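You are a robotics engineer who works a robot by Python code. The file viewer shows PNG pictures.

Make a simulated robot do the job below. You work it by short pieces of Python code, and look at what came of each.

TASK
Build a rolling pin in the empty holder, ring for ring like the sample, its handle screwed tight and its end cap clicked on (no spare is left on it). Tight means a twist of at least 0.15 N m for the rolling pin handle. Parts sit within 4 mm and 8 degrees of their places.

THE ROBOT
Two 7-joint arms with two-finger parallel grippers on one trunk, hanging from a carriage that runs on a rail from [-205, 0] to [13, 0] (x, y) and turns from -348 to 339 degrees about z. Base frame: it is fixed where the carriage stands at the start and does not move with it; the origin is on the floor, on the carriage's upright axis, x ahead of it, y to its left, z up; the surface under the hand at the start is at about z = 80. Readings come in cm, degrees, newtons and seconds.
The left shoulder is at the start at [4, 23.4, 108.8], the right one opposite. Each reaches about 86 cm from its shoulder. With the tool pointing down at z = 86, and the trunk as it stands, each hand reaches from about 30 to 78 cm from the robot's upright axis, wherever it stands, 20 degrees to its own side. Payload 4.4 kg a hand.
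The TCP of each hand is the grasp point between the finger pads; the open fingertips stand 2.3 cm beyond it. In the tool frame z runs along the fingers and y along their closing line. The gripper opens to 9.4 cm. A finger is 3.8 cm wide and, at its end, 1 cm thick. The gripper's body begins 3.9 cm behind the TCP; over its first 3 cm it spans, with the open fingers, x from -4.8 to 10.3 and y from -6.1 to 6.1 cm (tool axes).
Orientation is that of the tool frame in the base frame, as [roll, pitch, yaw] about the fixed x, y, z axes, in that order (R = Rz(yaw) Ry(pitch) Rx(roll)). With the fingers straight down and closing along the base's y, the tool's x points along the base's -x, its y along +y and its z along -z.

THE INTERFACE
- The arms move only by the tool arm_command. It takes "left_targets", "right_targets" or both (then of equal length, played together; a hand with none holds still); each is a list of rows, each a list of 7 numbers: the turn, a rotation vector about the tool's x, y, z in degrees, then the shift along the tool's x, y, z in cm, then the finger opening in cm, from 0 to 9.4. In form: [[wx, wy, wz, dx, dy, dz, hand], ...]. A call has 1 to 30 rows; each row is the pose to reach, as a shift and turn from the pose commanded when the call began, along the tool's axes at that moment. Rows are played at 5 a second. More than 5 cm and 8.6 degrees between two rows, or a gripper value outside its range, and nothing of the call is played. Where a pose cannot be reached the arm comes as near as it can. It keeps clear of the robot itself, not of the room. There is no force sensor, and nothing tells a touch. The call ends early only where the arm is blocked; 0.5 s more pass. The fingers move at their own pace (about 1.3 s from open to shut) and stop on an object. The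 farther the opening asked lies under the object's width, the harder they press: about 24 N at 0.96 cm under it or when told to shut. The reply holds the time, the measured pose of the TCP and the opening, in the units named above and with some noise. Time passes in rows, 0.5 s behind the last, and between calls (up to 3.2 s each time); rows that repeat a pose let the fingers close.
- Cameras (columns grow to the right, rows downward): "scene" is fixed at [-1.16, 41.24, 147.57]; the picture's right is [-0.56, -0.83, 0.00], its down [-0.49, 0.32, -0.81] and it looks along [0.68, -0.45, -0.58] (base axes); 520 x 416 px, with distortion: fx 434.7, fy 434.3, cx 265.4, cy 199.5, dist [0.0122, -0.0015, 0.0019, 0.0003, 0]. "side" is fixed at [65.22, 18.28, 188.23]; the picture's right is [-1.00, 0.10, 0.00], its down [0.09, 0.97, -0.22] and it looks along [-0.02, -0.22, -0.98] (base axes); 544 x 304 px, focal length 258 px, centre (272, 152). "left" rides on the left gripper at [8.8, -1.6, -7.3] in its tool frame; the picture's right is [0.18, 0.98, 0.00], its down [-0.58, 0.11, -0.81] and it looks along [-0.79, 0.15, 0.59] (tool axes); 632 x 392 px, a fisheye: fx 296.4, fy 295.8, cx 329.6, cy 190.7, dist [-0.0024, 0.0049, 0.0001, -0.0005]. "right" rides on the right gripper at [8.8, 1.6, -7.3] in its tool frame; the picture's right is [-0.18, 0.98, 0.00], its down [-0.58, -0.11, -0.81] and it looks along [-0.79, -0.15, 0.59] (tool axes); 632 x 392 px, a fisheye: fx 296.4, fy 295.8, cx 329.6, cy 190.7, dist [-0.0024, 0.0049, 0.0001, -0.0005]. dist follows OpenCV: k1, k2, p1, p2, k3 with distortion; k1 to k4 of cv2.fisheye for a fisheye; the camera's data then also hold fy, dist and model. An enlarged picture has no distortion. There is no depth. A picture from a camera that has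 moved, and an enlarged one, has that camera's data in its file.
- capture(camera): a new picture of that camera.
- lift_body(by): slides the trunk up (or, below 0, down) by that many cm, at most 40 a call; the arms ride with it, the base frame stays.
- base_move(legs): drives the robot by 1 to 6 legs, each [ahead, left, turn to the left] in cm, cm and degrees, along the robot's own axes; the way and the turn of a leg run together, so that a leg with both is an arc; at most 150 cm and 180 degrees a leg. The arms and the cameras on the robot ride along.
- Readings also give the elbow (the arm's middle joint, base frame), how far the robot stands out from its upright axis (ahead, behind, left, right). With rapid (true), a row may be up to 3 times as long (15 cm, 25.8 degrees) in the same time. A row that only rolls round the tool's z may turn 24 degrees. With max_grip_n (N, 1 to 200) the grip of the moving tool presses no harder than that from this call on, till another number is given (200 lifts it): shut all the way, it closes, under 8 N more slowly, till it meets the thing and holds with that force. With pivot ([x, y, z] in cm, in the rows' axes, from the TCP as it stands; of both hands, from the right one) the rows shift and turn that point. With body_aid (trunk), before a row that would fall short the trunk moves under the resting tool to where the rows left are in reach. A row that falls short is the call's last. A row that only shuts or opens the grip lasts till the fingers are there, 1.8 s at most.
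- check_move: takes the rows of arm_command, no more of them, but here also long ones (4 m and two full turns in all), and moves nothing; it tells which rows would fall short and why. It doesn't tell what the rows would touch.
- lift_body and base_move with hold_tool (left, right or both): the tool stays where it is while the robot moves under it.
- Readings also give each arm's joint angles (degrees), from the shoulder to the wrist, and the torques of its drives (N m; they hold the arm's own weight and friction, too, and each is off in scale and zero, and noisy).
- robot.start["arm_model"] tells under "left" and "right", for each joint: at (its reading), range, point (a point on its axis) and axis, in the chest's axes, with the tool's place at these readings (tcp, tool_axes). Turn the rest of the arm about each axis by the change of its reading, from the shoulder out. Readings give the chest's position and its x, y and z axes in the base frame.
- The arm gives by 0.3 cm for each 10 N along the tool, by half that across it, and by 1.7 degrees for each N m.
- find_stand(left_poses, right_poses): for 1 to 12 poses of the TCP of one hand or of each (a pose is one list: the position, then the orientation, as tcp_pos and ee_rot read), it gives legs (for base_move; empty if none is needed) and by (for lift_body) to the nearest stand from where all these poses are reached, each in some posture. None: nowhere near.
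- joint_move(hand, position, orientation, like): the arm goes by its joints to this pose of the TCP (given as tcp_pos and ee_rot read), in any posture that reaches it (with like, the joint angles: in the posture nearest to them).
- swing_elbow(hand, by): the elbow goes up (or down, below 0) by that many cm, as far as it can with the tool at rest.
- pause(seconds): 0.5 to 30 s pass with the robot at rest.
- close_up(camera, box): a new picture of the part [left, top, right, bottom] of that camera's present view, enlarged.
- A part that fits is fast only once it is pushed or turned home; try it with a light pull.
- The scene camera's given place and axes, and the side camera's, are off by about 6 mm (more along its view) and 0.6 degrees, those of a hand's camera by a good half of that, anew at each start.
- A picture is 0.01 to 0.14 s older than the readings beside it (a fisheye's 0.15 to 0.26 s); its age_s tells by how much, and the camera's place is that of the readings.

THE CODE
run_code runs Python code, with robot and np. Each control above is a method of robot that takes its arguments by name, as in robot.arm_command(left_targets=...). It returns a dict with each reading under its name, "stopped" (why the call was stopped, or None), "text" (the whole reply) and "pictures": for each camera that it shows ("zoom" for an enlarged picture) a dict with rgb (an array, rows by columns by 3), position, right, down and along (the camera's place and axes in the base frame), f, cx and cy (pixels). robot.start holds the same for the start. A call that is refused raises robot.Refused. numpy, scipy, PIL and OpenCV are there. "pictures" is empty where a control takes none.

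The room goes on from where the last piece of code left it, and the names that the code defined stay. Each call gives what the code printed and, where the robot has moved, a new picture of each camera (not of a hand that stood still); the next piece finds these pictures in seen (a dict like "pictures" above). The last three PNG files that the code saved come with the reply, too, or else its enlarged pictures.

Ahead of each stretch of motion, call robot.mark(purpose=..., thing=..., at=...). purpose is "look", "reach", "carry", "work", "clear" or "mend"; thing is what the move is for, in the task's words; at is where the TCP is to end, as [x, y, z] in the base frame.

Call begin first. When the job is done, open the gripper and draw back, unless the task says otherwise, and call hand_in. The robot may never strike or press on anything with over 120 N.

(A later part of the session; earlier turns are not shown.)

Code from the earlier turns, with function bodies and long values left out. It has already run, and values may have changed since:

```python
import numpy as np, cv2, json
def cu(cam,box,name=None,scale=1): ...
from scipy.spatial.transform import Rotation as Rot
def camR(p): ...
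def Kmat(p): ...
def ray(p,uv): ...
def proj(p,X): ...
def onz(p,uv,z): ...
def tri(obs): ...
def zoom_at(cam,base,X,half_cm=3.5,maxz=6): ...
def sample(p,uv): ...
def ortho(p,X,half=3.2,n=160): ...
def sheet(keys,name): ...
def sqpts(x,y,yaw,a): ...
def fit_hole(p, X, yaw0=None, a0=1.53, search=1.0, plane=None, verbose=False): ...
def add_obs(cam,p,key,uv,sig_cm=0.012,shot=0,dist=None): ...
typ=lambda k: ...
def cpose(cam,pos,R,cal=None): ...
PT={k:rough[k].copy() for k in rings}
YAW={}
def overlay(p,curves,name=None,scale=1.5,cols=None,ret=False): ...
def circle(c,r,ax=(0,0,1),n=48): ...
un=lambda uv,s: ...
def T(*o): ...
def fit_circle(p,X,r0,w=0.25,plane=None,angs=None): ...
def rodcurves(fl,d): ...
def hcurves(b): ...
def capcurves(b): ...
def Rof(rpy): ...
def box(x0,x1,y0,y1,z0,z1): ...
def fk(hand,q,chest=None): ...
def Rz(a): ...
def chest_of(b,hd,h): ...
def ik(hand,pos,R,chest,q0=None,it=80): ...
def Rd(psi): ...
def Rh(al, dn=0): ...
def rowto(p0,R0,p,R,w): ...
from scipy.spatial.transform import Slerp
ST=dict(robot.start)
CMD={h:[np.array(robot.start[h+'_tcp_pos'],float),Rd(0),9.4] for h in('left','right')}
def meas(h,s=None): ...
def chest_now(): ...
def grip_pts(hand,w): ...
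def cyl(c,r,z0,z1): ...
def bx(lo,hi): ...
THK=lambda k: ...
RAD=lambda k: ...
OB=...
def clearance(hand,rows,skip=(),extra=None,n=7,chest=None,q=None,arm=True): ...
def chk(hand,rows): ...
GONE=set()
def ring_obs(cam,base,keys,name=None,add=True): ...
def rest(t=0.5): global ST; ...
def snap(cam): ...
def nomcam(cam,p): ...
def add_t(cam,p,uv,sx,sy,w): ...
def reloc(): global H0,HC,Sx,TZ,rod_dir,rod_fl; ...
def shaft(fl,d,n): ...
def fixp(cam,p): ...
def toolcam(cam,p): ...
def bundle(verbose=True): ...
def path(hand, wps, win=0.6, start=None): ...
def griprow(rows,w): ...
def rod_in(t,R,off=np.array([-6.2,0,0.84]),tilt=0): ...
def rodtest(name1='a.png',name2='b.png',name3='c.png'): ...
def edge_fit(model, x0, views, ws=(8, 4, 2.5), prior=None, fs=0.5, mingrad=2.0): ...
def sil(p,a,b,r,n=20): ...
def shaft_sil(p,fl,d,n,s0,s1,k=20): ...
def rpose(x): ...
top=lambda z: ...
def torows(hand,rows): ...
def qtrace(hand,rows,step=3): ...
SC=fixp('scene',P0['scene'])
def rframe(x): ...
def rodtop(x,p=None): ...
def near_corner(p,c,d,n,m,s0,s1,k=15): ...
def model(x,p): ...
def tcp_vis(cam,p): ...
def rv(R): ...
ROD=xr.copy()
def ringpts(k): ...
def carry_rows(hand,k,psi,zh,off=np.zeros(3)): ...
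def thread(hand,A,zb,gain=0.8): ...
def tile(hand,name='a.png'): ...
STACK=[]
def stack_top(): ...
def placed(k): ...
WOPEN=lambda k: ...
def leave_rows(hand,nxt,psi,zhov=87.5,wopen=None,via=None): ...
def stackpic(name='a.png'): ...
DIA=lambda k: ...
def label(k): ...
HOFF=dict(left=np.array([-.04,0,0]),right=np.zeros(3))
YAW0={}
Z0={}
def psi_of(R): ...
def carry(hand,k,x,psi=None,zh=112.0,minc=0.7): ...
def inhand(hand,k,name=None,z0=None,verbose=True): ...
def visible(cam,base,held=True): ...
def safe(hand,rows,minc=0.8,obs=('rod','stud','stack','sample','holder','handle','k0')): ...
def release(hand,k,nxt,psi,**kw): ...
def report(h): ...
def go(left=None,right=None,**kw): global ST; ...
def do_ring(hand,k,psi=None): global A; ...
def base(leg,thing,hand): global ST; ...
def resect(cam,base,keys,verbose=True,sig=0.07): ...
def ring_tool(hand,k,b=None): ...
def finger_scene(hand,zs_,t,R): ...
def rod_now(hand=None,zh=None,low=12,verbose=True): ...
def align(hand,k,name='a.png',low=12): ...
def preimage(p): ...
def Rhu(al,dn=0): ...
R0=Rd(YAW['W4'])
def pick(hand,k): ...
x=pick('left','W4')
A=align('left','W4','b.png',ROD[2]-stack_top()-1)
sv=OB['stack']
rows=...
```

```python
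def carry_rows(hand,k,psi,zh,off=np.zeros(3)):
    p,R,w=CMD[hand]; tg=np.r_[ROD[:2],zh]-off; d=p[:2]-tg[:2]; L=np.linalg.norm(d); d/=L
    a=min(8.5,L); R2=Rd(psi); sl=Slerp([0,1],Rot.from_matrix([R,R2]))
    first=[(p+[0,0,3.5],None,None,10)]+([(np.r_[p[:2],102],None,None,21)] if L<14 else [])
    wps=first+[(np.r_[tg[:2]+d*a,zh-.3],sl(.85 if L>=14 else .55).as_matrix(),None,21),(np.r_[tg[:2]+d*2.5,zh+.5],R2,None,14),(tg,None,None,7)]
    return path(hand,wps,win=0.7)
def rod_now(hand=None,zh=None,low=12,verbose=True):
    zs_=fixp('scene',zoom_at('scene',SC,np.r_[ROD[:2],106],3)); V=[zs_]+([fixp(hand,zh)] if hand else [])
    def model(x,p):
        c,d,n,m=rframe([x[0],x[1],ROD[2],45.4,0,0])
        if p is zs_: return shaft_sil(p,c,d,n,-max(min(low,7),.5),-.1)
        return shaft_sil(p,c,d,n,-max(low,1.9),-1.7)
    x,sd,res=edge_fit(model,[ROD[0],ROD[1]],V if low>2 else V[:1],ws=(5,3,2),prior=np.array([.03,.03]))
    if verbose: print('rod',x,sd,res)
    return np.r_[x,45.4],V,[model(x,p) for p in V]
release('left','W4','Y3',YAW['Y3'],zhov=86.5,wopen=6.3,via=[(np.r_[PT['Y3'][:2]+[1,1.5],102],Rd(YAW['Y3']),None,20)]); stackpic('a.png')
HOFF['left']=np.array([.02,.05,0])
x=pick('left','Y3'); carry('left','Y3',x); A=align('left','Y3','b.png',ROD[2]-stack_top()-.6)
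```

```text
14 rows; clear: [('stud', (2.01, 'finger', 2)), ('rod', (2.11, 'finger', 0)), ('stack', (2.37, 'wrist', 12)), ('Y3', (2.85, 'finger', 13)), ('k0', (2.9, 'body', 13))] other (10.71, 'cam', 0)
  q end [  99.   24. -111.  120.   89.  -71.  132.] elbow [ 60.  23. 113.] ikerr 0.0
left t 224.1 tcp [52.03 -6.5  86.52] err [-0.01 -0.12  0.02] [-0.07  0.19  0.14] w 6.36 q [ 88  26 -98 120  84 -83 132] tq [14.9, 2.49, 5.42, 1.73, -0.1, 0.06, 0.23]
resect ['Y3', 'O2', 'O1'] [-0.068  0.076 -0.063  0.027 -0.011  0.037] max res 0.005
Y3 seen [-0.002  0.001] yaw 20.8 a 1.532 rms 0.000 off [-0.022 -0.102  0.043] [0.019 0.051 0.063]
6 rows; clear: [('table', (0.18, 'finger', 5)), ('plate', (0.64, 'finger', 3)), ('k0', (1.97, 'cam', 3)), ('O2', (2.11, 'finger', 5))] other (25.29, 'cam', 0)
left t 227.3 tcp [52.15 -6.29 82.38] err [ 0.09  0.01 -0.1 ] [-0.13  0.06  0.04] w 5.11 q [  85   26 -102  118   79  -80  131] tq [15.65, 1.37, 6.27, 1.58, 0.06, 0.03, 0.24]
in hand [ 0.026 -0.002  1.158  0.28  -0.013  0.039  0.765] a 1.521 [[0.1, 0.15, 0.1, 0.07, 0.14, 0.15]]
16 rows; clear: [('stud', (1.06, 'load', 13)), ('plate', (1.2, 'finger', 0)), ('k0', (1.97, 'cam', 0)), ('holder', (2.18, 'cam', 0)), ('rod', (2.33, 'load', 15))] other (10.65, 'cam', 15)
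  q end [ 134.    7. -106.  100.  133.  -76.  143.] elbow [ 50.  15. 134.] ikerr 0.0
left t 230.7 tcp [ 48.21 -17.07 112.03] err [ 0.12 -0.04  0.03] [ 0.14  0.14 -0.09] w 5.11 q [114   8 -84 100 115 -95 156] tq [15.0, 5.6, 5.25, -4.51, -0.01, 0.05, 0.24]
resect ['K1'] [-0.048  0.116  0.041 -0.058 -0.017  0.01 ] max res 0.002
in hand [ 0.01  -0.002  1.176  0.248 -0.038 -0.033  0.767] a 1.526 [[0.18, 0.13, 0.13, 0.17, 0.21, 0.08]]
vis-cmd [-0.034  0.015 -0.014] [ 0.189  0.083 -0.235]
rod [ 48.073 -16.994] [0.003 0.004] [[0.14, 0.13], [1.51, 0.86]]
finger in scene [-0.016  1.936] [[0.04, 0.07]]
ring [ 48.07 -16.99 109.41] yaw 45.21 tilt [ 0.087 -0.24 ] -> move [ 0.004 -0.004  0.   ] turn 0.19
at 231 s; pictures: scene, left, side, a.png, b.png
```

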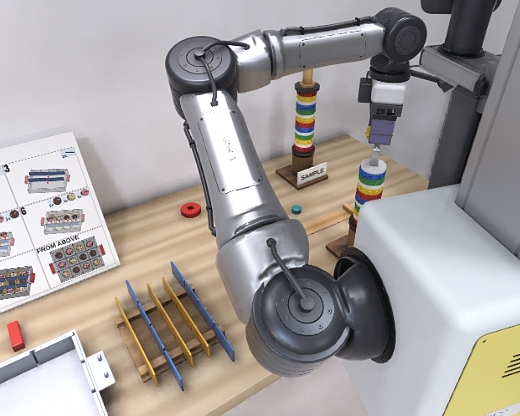

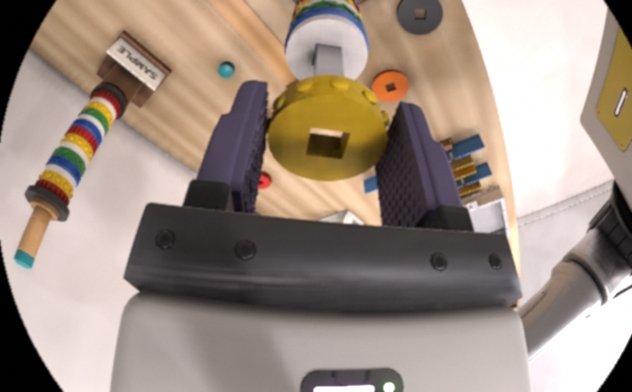

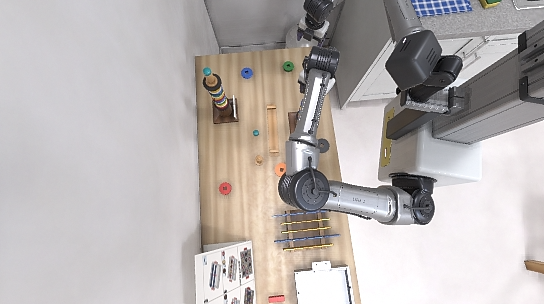

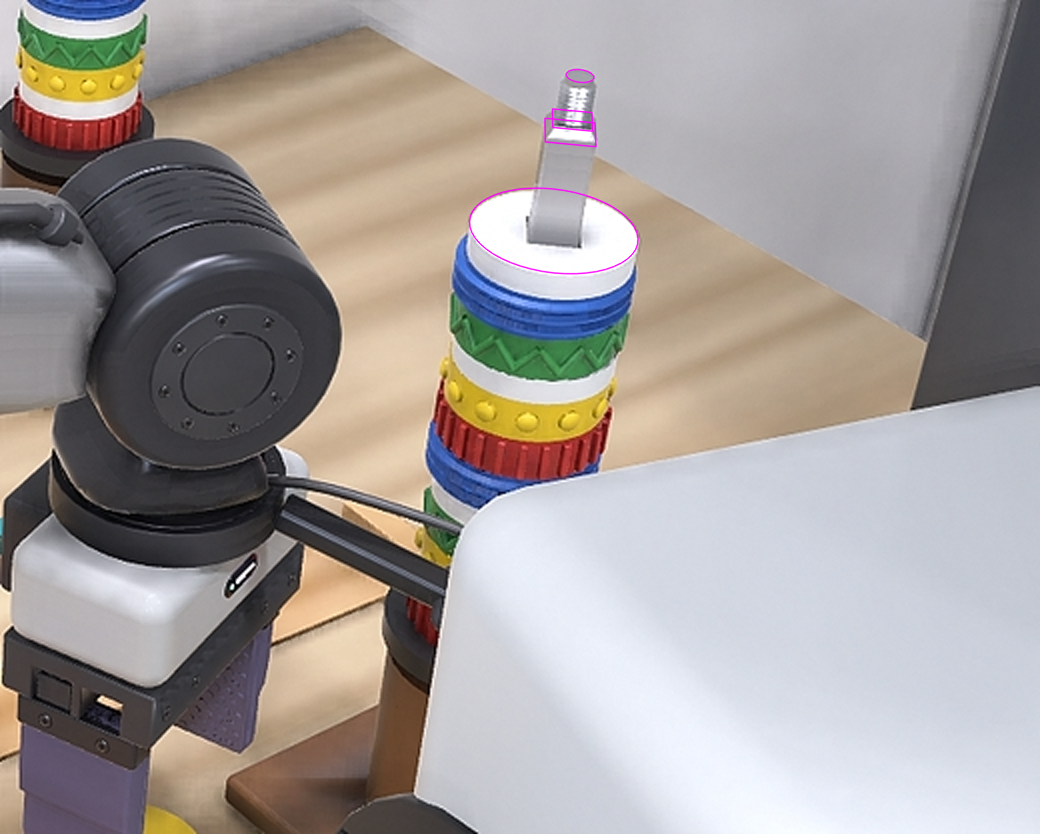

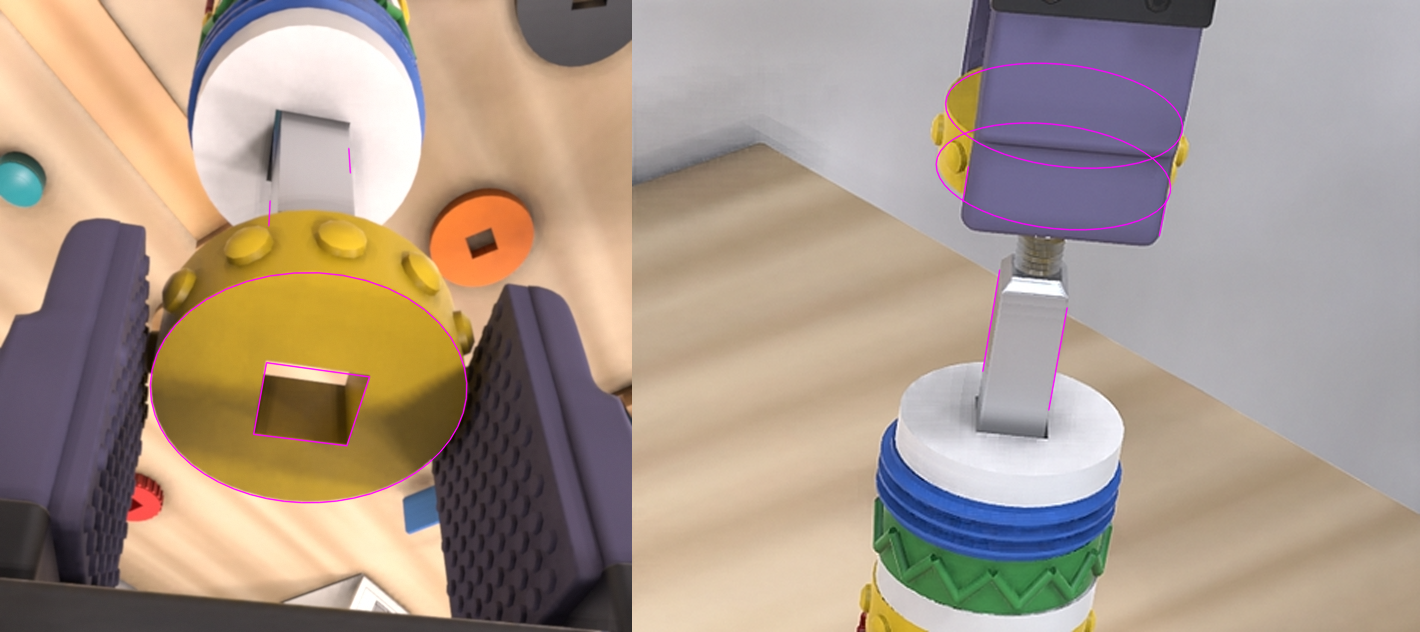

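```python
print(stack_top()); thread('left',A,stack_top()+.15); tile('left','c.png')
```

```text
103.58
left t 233.4 tcp [ 48.2  -17.02 106.38] err [0.11 0.01 0.06] [0.14 0.14 0.12] w 5.11 q [110   9 -88 104 110 -90 158] tq [14.55, 4.82, 5.76, -3.83, -0.06, -0.09, 0.06]
at 233 s; pictures: scene, left, side, c.png
```

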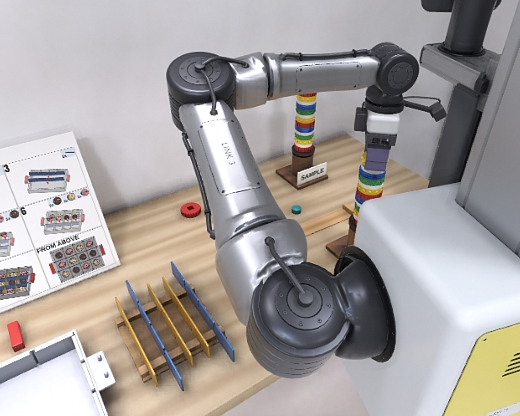

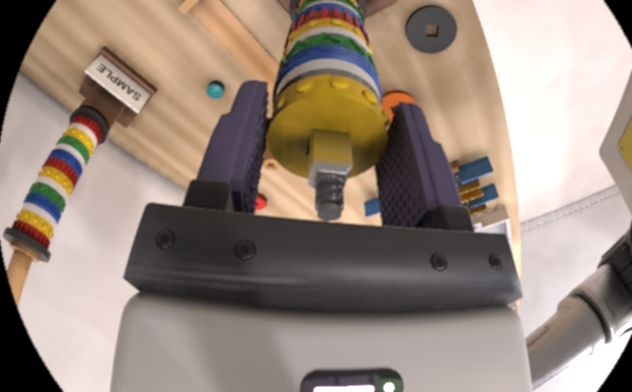

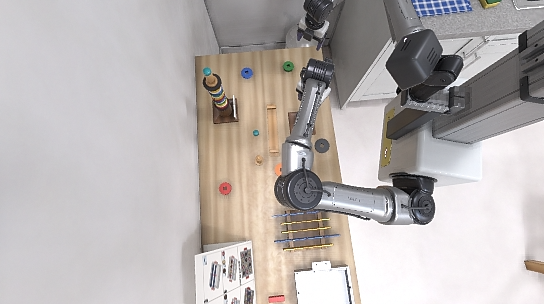

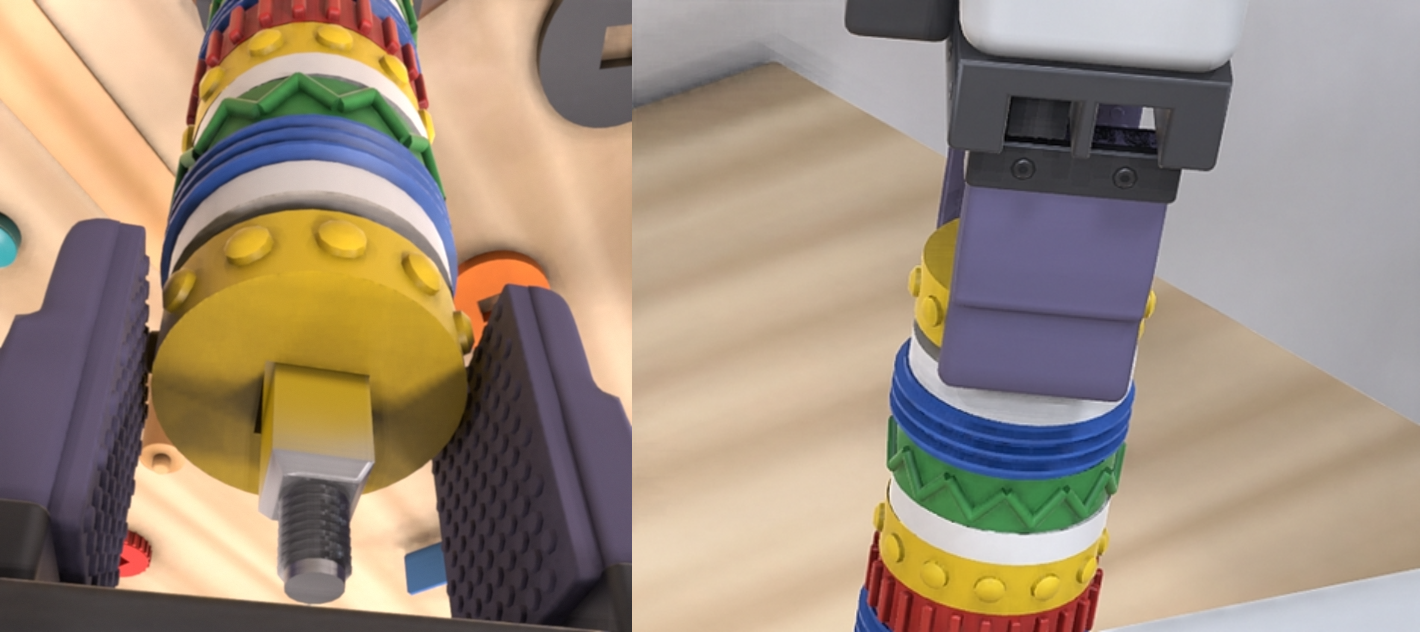

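```python
release('left','Y3','R3',YAW['R3'],wopen=6.4); stackpic('a.png')
x=pick('left','R3'); carry('left','R3',x); A=align('left','R3','b.png',ROD[2]-stack_top()-.6)
```

```text
18 rows; clear: [('stack', (1.81, 'finger', 0)), ('rod', (2.15, 'finger', 0)), ('stud', (2.56, 'finger', 1)), ('R3', (3.84, 'finger', 17)), ('wall', (4.81, 'wrist', 17))] other (10.57, 'cam', 0)
  q end [  96.   34. -111.   68.  101.  -76.   47.] elbow [ 60.  30. 111.] ikerr 0.0
left t 238.4 tcp [82.86  8.15 87.43] err [-0.03 -0.05 -0.07] [-0.19  0.31  0.17] w 6.38 q [ 88  35 -94  68  91 -85  48] tq [19.5, 1.6, 5.6, 0.02, -0.11, -0.02, 0.29]
resect ['R3'] [ 0.079 -0.09  -0.138  0.028  0.014  0.005] max res 0.004
R3 seen [-0.003 -0.004] yaw -1.5 a 1.524 rms 0.001 off [-0.062 -0.01  -0.049] [-0.12   0.369  0.173]
6 rows; clear: [('table', (0.22, 'finger', 5)), ('wall', (5.81, 'body', 3)), ('handle', (6.59, 'cam', 5)), ('O1', (12.55, 'cam', 5))] other (50.99, 'cam', 0)
left t 241.6 tcp [82.99  8.25 82.56] err [0.05 0.05 0.04] [-0.19  0.31  0.17] w 5.1 q [ 83  34 -94  66  88 -81  47] tq [19.25, 2.57, 4.86, 0.61, 0.0, -0.02, 0.22]
in hand [ 0.02  -0.002  1.161  0.258 -0.006 -0.176  0.763] a 1.519 [[0.06, 0.13, 0.04, 0.05, 0.2, 0.2]]
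20 rows; clear: [('stud', (1.05, 'load', 17)), ('rod', (2.33, 'load', 19)), ('stack', (4.54, 'load', 19)), ('board', (4.74, 'upper', 4)), ('wall', (4.76, 'wrist', 0))] other (10.61, 'cam', 19)
  q end [ 134.    7. -106.  100.  133.  -77.  143.] elbow [ 50.  15. 134.] ikerr 0.0
left t 246.0 tcp [ 48.17 -16.95 111.99] err [ 0.08  0.08 -0.01] [ 0.    0.   -0.17] w 5.1 q [114   8 -84 100 115 -95 155] tq [14.27, 5.08, 5.76, -3.96, 0.01, 0.07, 0.14]
resect ['K1'] [-0.05  -0.024  0.046 -0.024 -0.052 -0.022] max res 0.004
in hand [ 0.006 -0.003  1.182  0.183 -0.016 -0.26   0.768] a 1.530 [[0.2, 0.14, 0.17, 0.19, 0.18, 0.26]]
vis-cmd [0.029 0.015 0.021] [ 0.047 -0.014 -0.445]
rod [ 48.084 -17.006] [0.019 0.023] [[0.08, 0.13]]
finger in scene [-0.06   1.963] [[0.06, 0.11]]
ring [ 48.158 -16.977 109.44 ] yaw 45.04 tilt [-0.186 -0.244] -> move [-0.075 -0.029  0.   ] turn 0.36
at 247 s; pictures: scene, left, side, a.png, b.png
```

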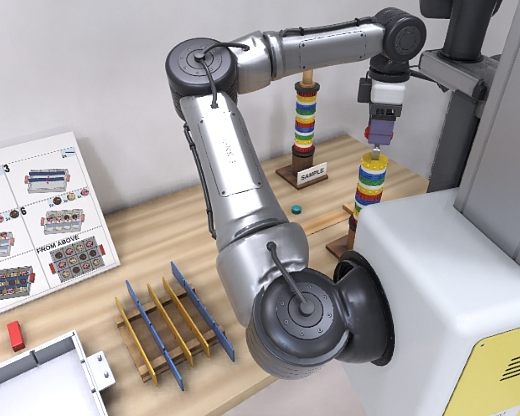

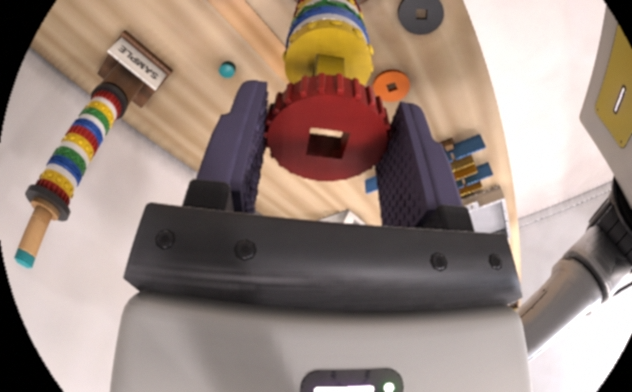

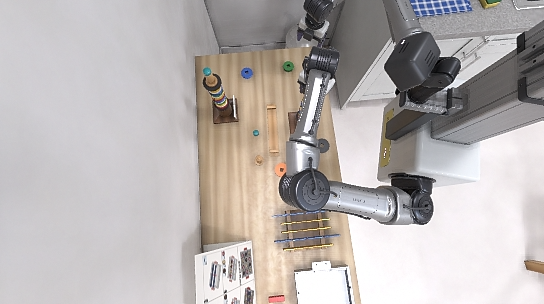

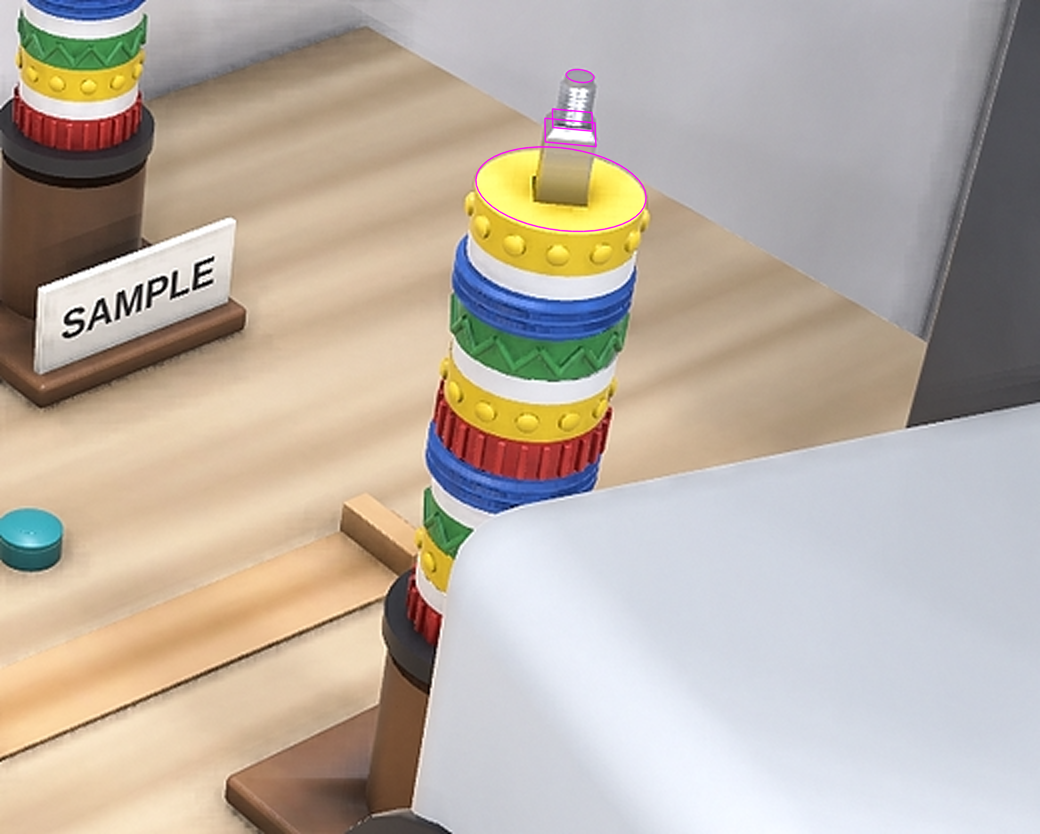

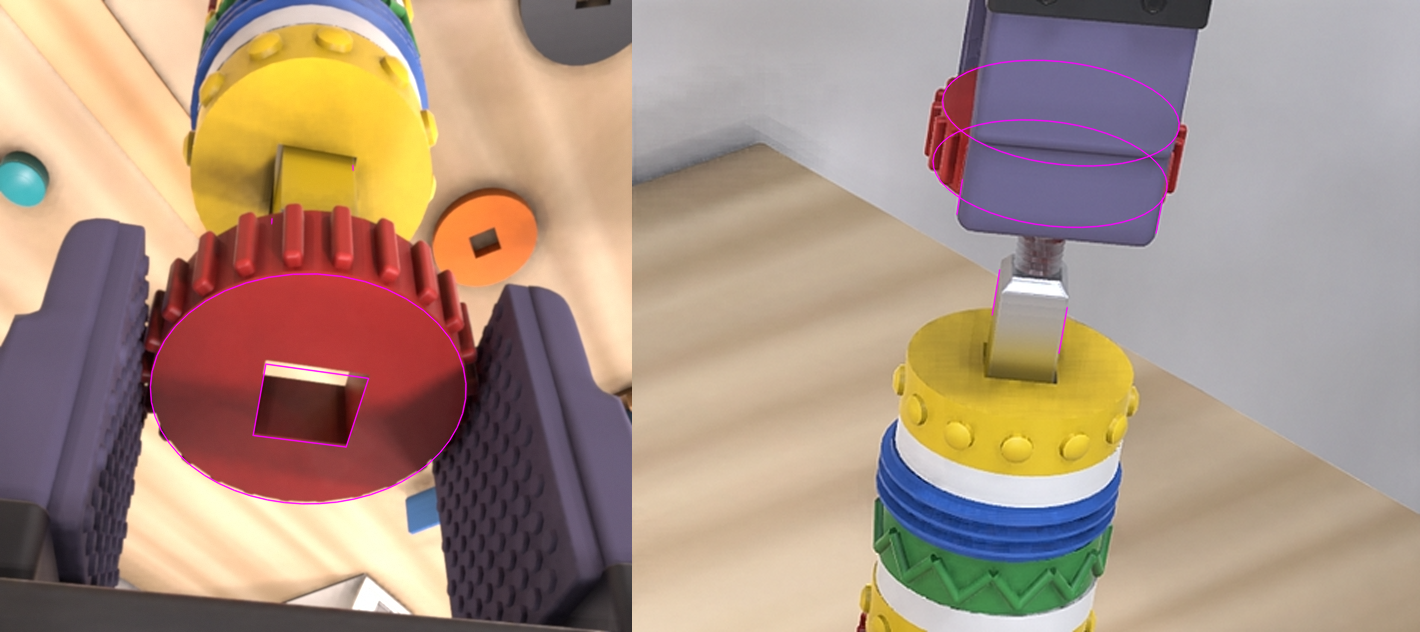

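```python
thread('left',A,stack_top()+.12); tile('left','c.png')
```

```text
left t 248.4 tcp [ 48.2  -17.11 107.76] err [ 0.17 -0.05  0.1 ] [ 0.07  0.07 -0.13] w 5.1 q [111   9 -86 103 112 -92 157] tq [14.6, 5.22, 5.36, -3.33, -0.05, 0.09, 0.24]
at 248 s; pictures: scene, left, side, c.png
```

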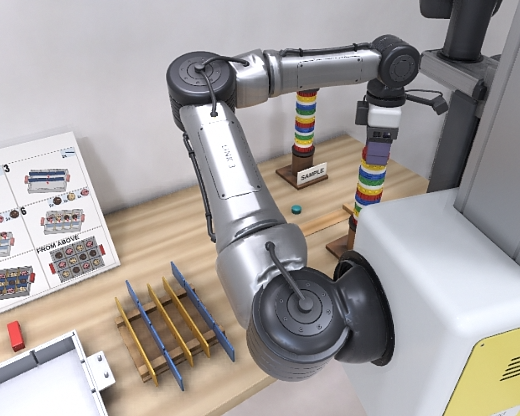

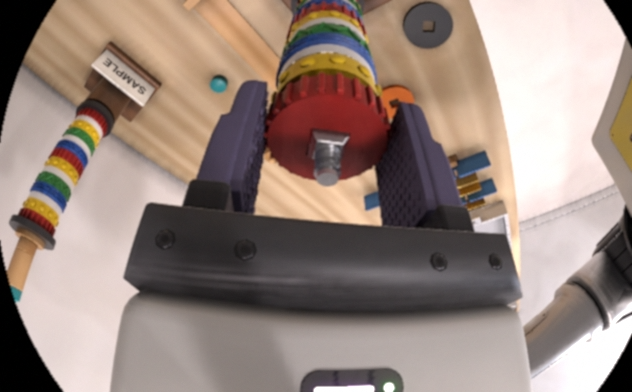

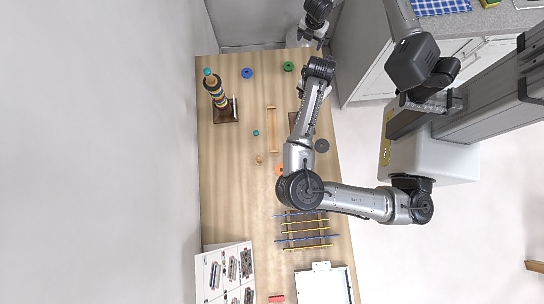

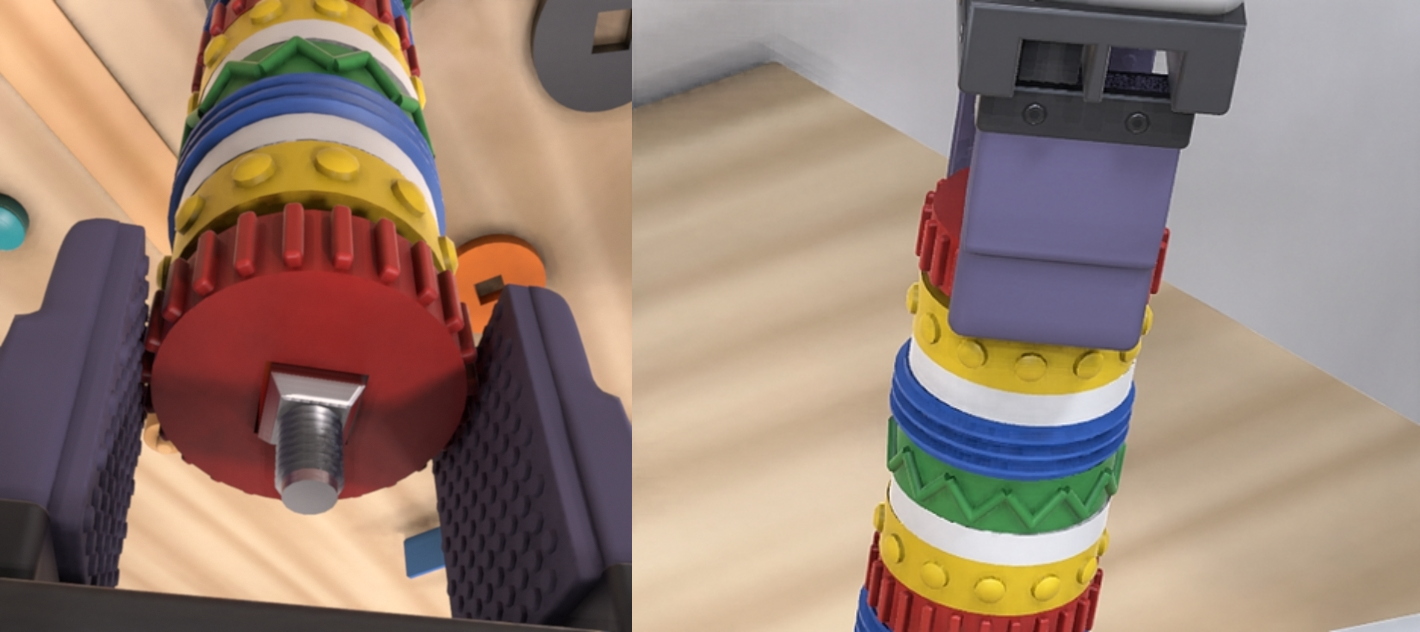

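```python
BACK=8.7
pre=np.r_[PT['K1'][0]+BACK,PT['K1'][1],87.5]
release('left','R3',pre,YAW['K1'],wopen=7.8,via=[(pre+[.3,1.3,14],Rd(YAW['K1']+8),None,20)]); stackpic('a.png')
p,R,w=CMD['left']; clearance('left',[(p-[s,0,0],R,w) for s in np.linspace(0,BACK,8)],n=5)
c0={h:[CMD[h][0].copy(),CMD[h][1].copy()] for h in CMD}; hd=ST['robot x, y, heading'][2]; print(hd)
v=Rz(-hd)@[-BACK,0,0]
base([float(v[0]),float(v[1]),0],'black ring (ring 16)','left')
for h in CMD: CMD[h][0]=c0[h][0]-[BACK,0,0]; CMD[h][1]=c0[h][1]; report(h)
```

```text
16 rows; clear: [('stud', (1.42, 'finger', 2)), ('stack', (1.91, 'wrist', 15)), ('k0', (1.99, 'finger', 15)), ('holder', (2.22, 'finger', 14)), ('rod', (2.66, 'finger', 2))] other (10.94, 'cam', 0)
  q end [ 102.   22. -111.  125.   90.  -71.   89.] elbow [ 60.  23. 115.] ikerr 0.0
left t 253.2 tcp [49.29 -6.27 87.57] err [ 0.13 -0.07  0.07] [0.09 0.18 0.13] w 7.81 q [ 85  26 -92 124  84 -89  88] tq [14.3, 2.01, 5.58, 2.02, 0.06, 0.01, 0.25]
8 rows; clear: [('stack', (1.85, 'wrist', 1)), ('k0', (1.99, 'finger', 0)), ('holder', (2.22, 'finger', 0)), ('rod', (3.5, 'wrist', 1)), ('plate', (4.2, 'finger', 0))] other (23.05, 'wrist', 7)
  q end [ 87.  18. -96. 135.  83. -87. 106.] elbow [ 61.  20. 106.] ikerr 0.0
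-16.1
time: 255.4
left_tcp_pos: [40.64, -6.3, 87.71]
left_ee_rot: [180.0, -0.1, 152.4]
left_width: 7.81
left_joint angles: [84.9, 25.5, -92.3, 124.4, 83.8, -88.7, 87.5]
left_joint torques: [15.15, 1.98, 5.68, 0.7, 0.09, 0.08, 0.14]
left_elbow: [51.8, 24.44, 104.84]
right_tcp_pos: [34.86, -44.19, 100.92]
right_ee_rot: [-179.8, -0.2, -126.2]
right_width: 7.37
right_joint angles: [101.8, 69.1, -87.9, 120.7, 100.0, -99.2, -17.7]
right_joint torques: [10.03, -1.95, 6.44, -1.62, -0.02, -0.04, -0.05]
right_elbow: [7.24, -60.68, 111.6]
trunk travel left (down, up): [-21.7, 55.3]
robot x, y, heading: [3.99, -0.16, -16.2]
stands out: [47.5, 9.4, 42.9, 64.4]
chest position: [4.18, -0.09, 107.98]
chest axes: [[0.9607, -0.2776, 0.0005], [0.2776, 0.9607, 0.0001], [-0.0005, 0.0, 1.0]]
left t 255.9 tcp [40.55 -6.31 87.49] err [ 0.49  0.26 -0.01] [0.09 0.18 0.23] w 7.81 q [ 85  26 -92 124  84 -89  88] tq [14.86, 1.86, 5.06, 1.08, 0.01, 0.08, 0.24]
right t 255.9 tcp [ 34.82 -44.18 100.95] err [0.43 0.3  0.07] [ 0.03  0.05 -0.03] w 7.37 q [102  69 -88 121 100 -99 -18] tq [9.82, -2.44, 6.44, -1.93, -0.01, 0.01, -0.1]
left t 255.9 tcp [40.55 -6.31 87.49] err [ 0.09 -0.11 -0.01] [0.09 0.18 0.13] w 7.81 q [ 85  26 -92 124  84 -89  88] tq [14.86, 1.86, 5.06, 1.08, 0.01, 0.08, 0.24]
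right t 255.9 tcp [ 34.82 -44.18 100.95] err [-0.04 -0.06  0.07] [ 0.03  0.05 -0.13] w 7.37 q [102  69 -88 121 100 -99 -18] tq [9.82, -2.44, 6.44, -1.93, -0.01, 0.01, -0.1]
at 256 s; pictures: scene, right, left, side, a.png
```

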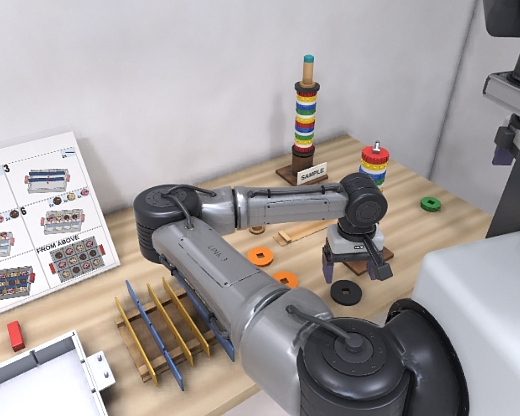

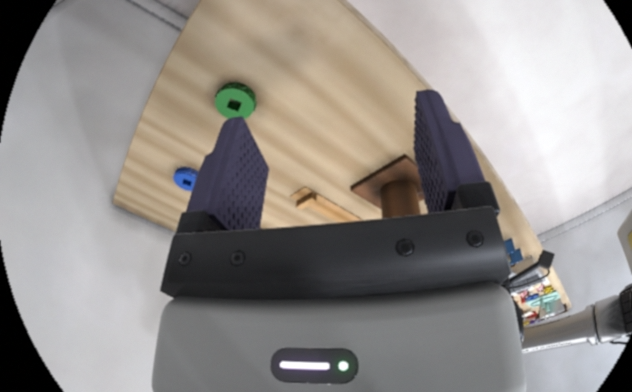

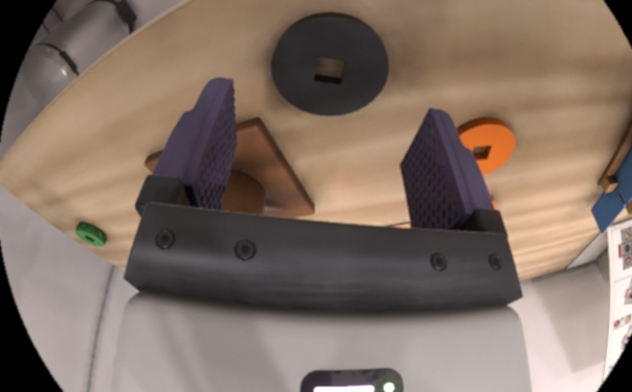

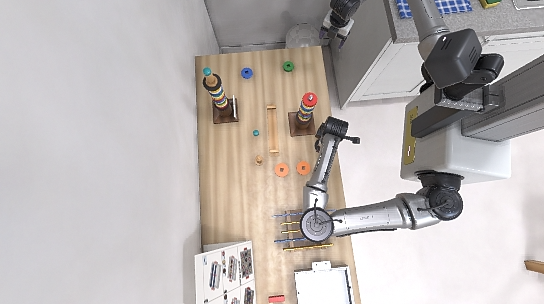

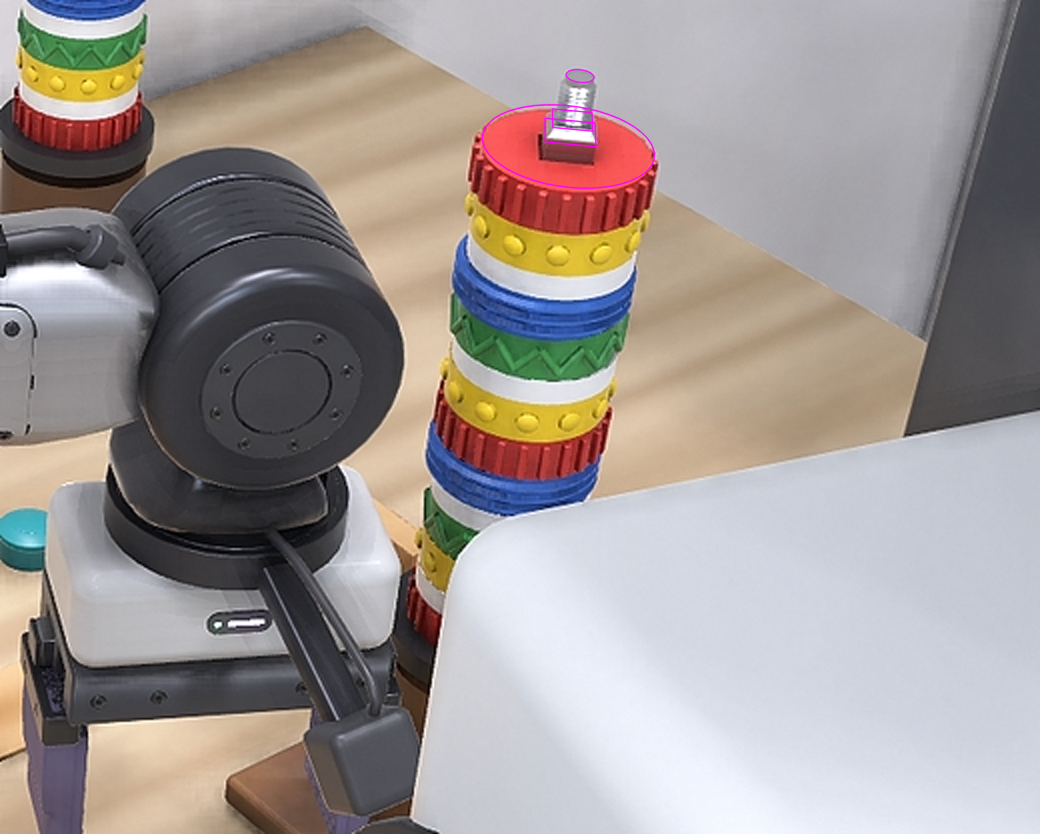

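```python
for h,ks in(('left',['K1','O2']),('right',['G1'])):
    b=snap(h); resect(h,b,ks,sig=.3); t,R=tcp_vis(h,b); print(h,t-CMD[h][0],rv(R@CMD[h][1].T),'read',meas(h)[0]-CMD[h][0])
    CMD[h][0]=.75*t+.25*meas(h)[0]; CMD[h][1]=Rot.from_matrix([R,meas(h)[1]]).mean().as_matrix()
HOFF['left']=np.array([0,0,0.])
x=pick('left','K1'); carry('left','K1',x); A=align('left','K1','b.png',.3)
pl=snap('left'); z=fixp('left',cu('left',[260,0,400,90]))
zs_=[88.38]; 
for k in STACK: zs_.append(zs_[-1]+THK(k)*.995)
overlay(z,[circle([ROD[0],ROD[1],zs_[i+1]],2.4) for i in(9,12,13)]+[circle([ROD[0],ROD[1],zs_[11]+.7],2.6)],'c.png',1.6)
```

```text
resect ['K1', 'O2'] [ 0.113  0.025 -0.032 -0.015  0.028  0.047] max res 0.008
left [-0.009 -0.124  0.108] [-0.025  0.145  0.132] read [ 0.086 -0.113 -0.01 ]
resect ['G1'] [ 0.065 -0.036 -0.015  0.018  0.024  0.013] max res 0.006
right [ 0.005 -0.039 -0.004] [-0.024  0.019  0.179] read [-0.04  -0.065  0.07 ]
resect ['K1', 'O2'] [ 0.116  0.026 -0.023 -0.014  0.034  0.041] max res 0.005
K1 seen [0.006 0.002] yaw -27.8 a 1.538 rms 0.001 off [-0.015 -0.001  0.024] [-0.059 -0.015  0.01 ]
6 rows; clear: [('table', (0.12, 'finger', 5)), ('plate', (2.26, 'finger', 5)), ('O2', (4.43, 'finger', 5)), ('k0', (4.61, 'body', 5))] other (26.89, 'body', 0)
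left t 258.8 tcp [40.51 -6.06 82.53] err [0.03 0.13 0.11] [ 0.09  0.18 -0.  ] w 6.31 q [ 80  26 -96 123  77 -86  87] tq [14.3, 2.01, 5.56, 2.0, -0.03, -0.05, 0.19]
in hand [ 0.022 -0.003  1.698  0.428 -0.044 -0.135  0.765] a 1.524 [[0.08, 0.1, 0.05, 0.11, 0.2, 0.08]]
21 rows; clear: [('stud', (1.04, 'load', 18)), ('plate', (2.31, 'finger', 1)), ('rod', (2.33, 'load', 20)), ('stack', (2.35, 'finger', 11)), ('k0', (4.61, 'body', 1))] other (12.4, 'cam', 20)
  q end [ 126.    9. -104.   87.  126.  -85.  134.] elbow [ 45.  16. 129.] ikerr 0.0
left t 263.3 tcp [ 48.2  -16.96 111.95] err [ 0.09  0.02 -0.05] [-0.   -0.    0.06] w 6.31 q [111  10 -85  87 111 -99 142] tq [16.08, 3.38, 5.39, -3.21, -0.06, -0.06, 0.18]
resect [] [ 0.027 -0.008 -0.057  0.002  0.005  0.   ] max res None
in hand [ 0.011 -0.003  1.713  0.144 -0.116 -0.172  0.772] a 1.535 [[0.07, 0.17, 0.07, 0.23, 0.21, 0.08]]
vis-cmd [ 0.039  0.016 -0.017] [-0.15   0.058  0.04 ]
rod [ 48.083 -17.014] [0.019 0.023] [[0.19, 0.42]]
finger in scene [-0.05   1.942] [[0.06, 0.04]]
ring [ 48.179 -16.94  109.47 ] yaw 45.73 tilt [ 0.021 -0.054] -> move [-0.096 -0.074  0.   ] turn -0.33
3.78 times; it has an f, cx and cy of its own (632, 632, 3)
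at 264 s; pictures: scene, left, side, b.png, c.png
```

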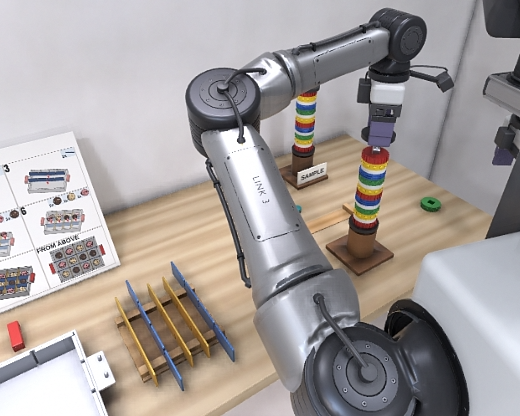

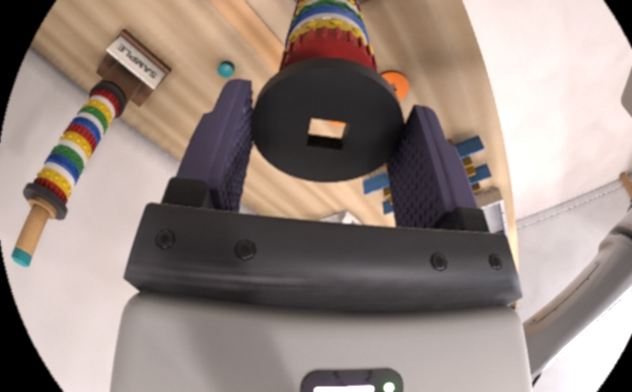

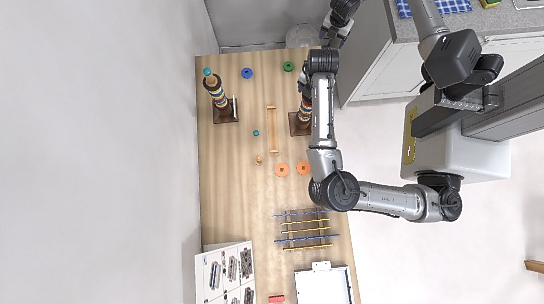

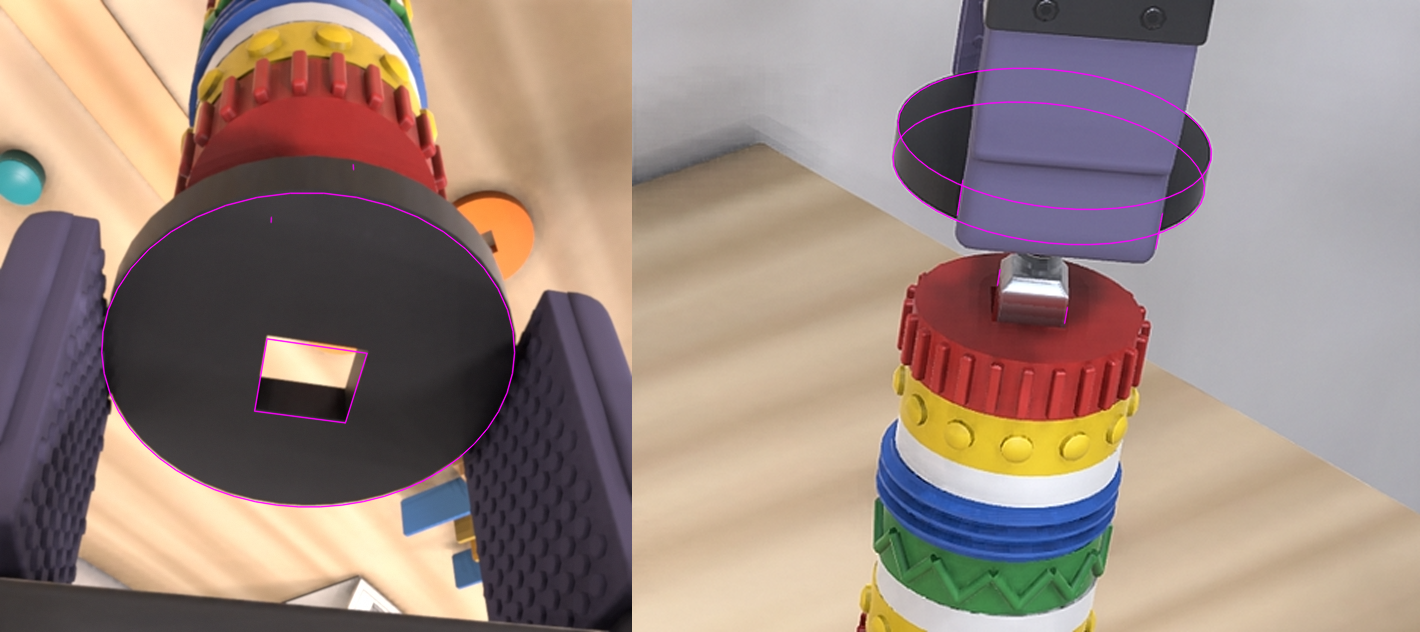

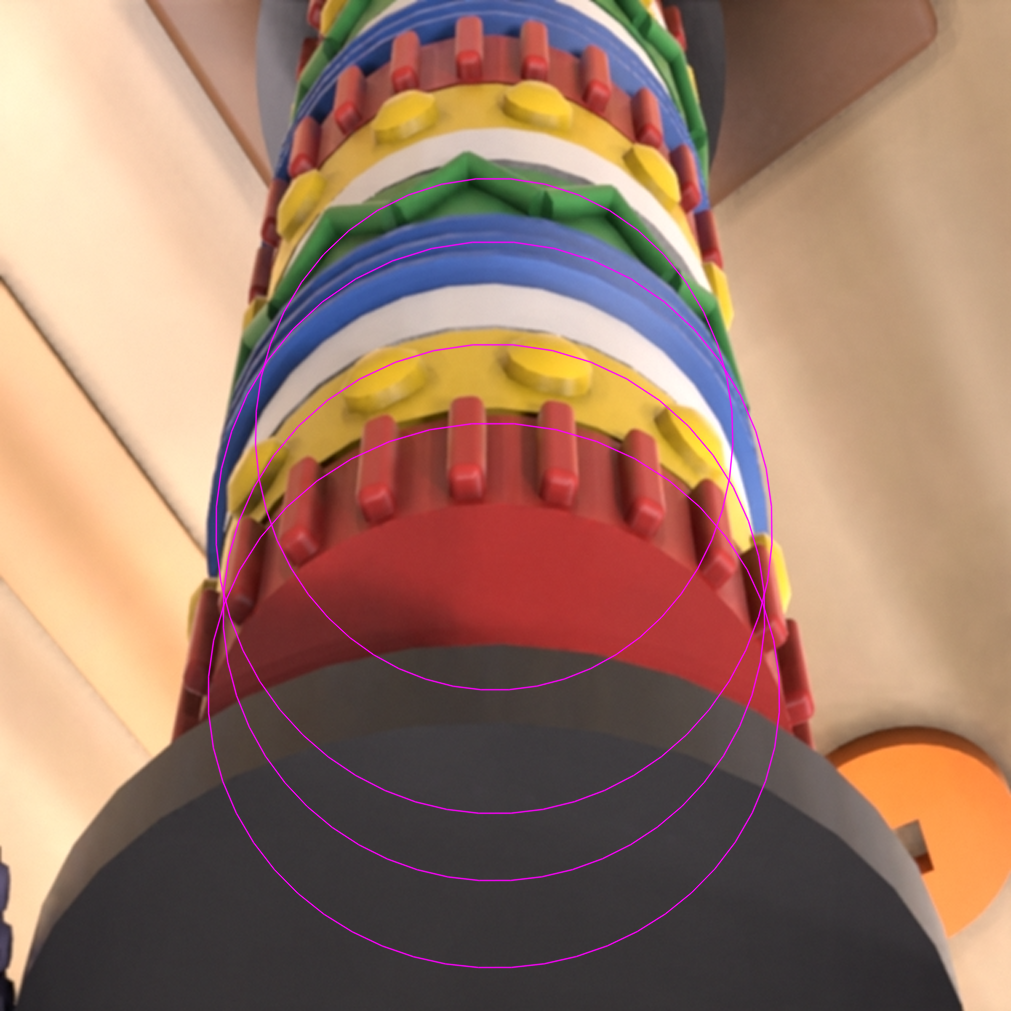

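```python
A['d']=A['d']+[.025,-.025,0]; thread('left',A,106.38); rest(); tile('left','c.png')
```

```text
left t 265.3 tcp [ 48.1  -16.97 109.01] err [0.05 0.09 0.1 ] [-0.14 -0.   -0.1 ] w 6.31 q [109  11 -86  90 109 -97 143] tq [16.78, 4.35, 6.13, -2.73, -0.01, -0.03, 0.14]
at 266 s; pictures: scene, left, side, c.png
```

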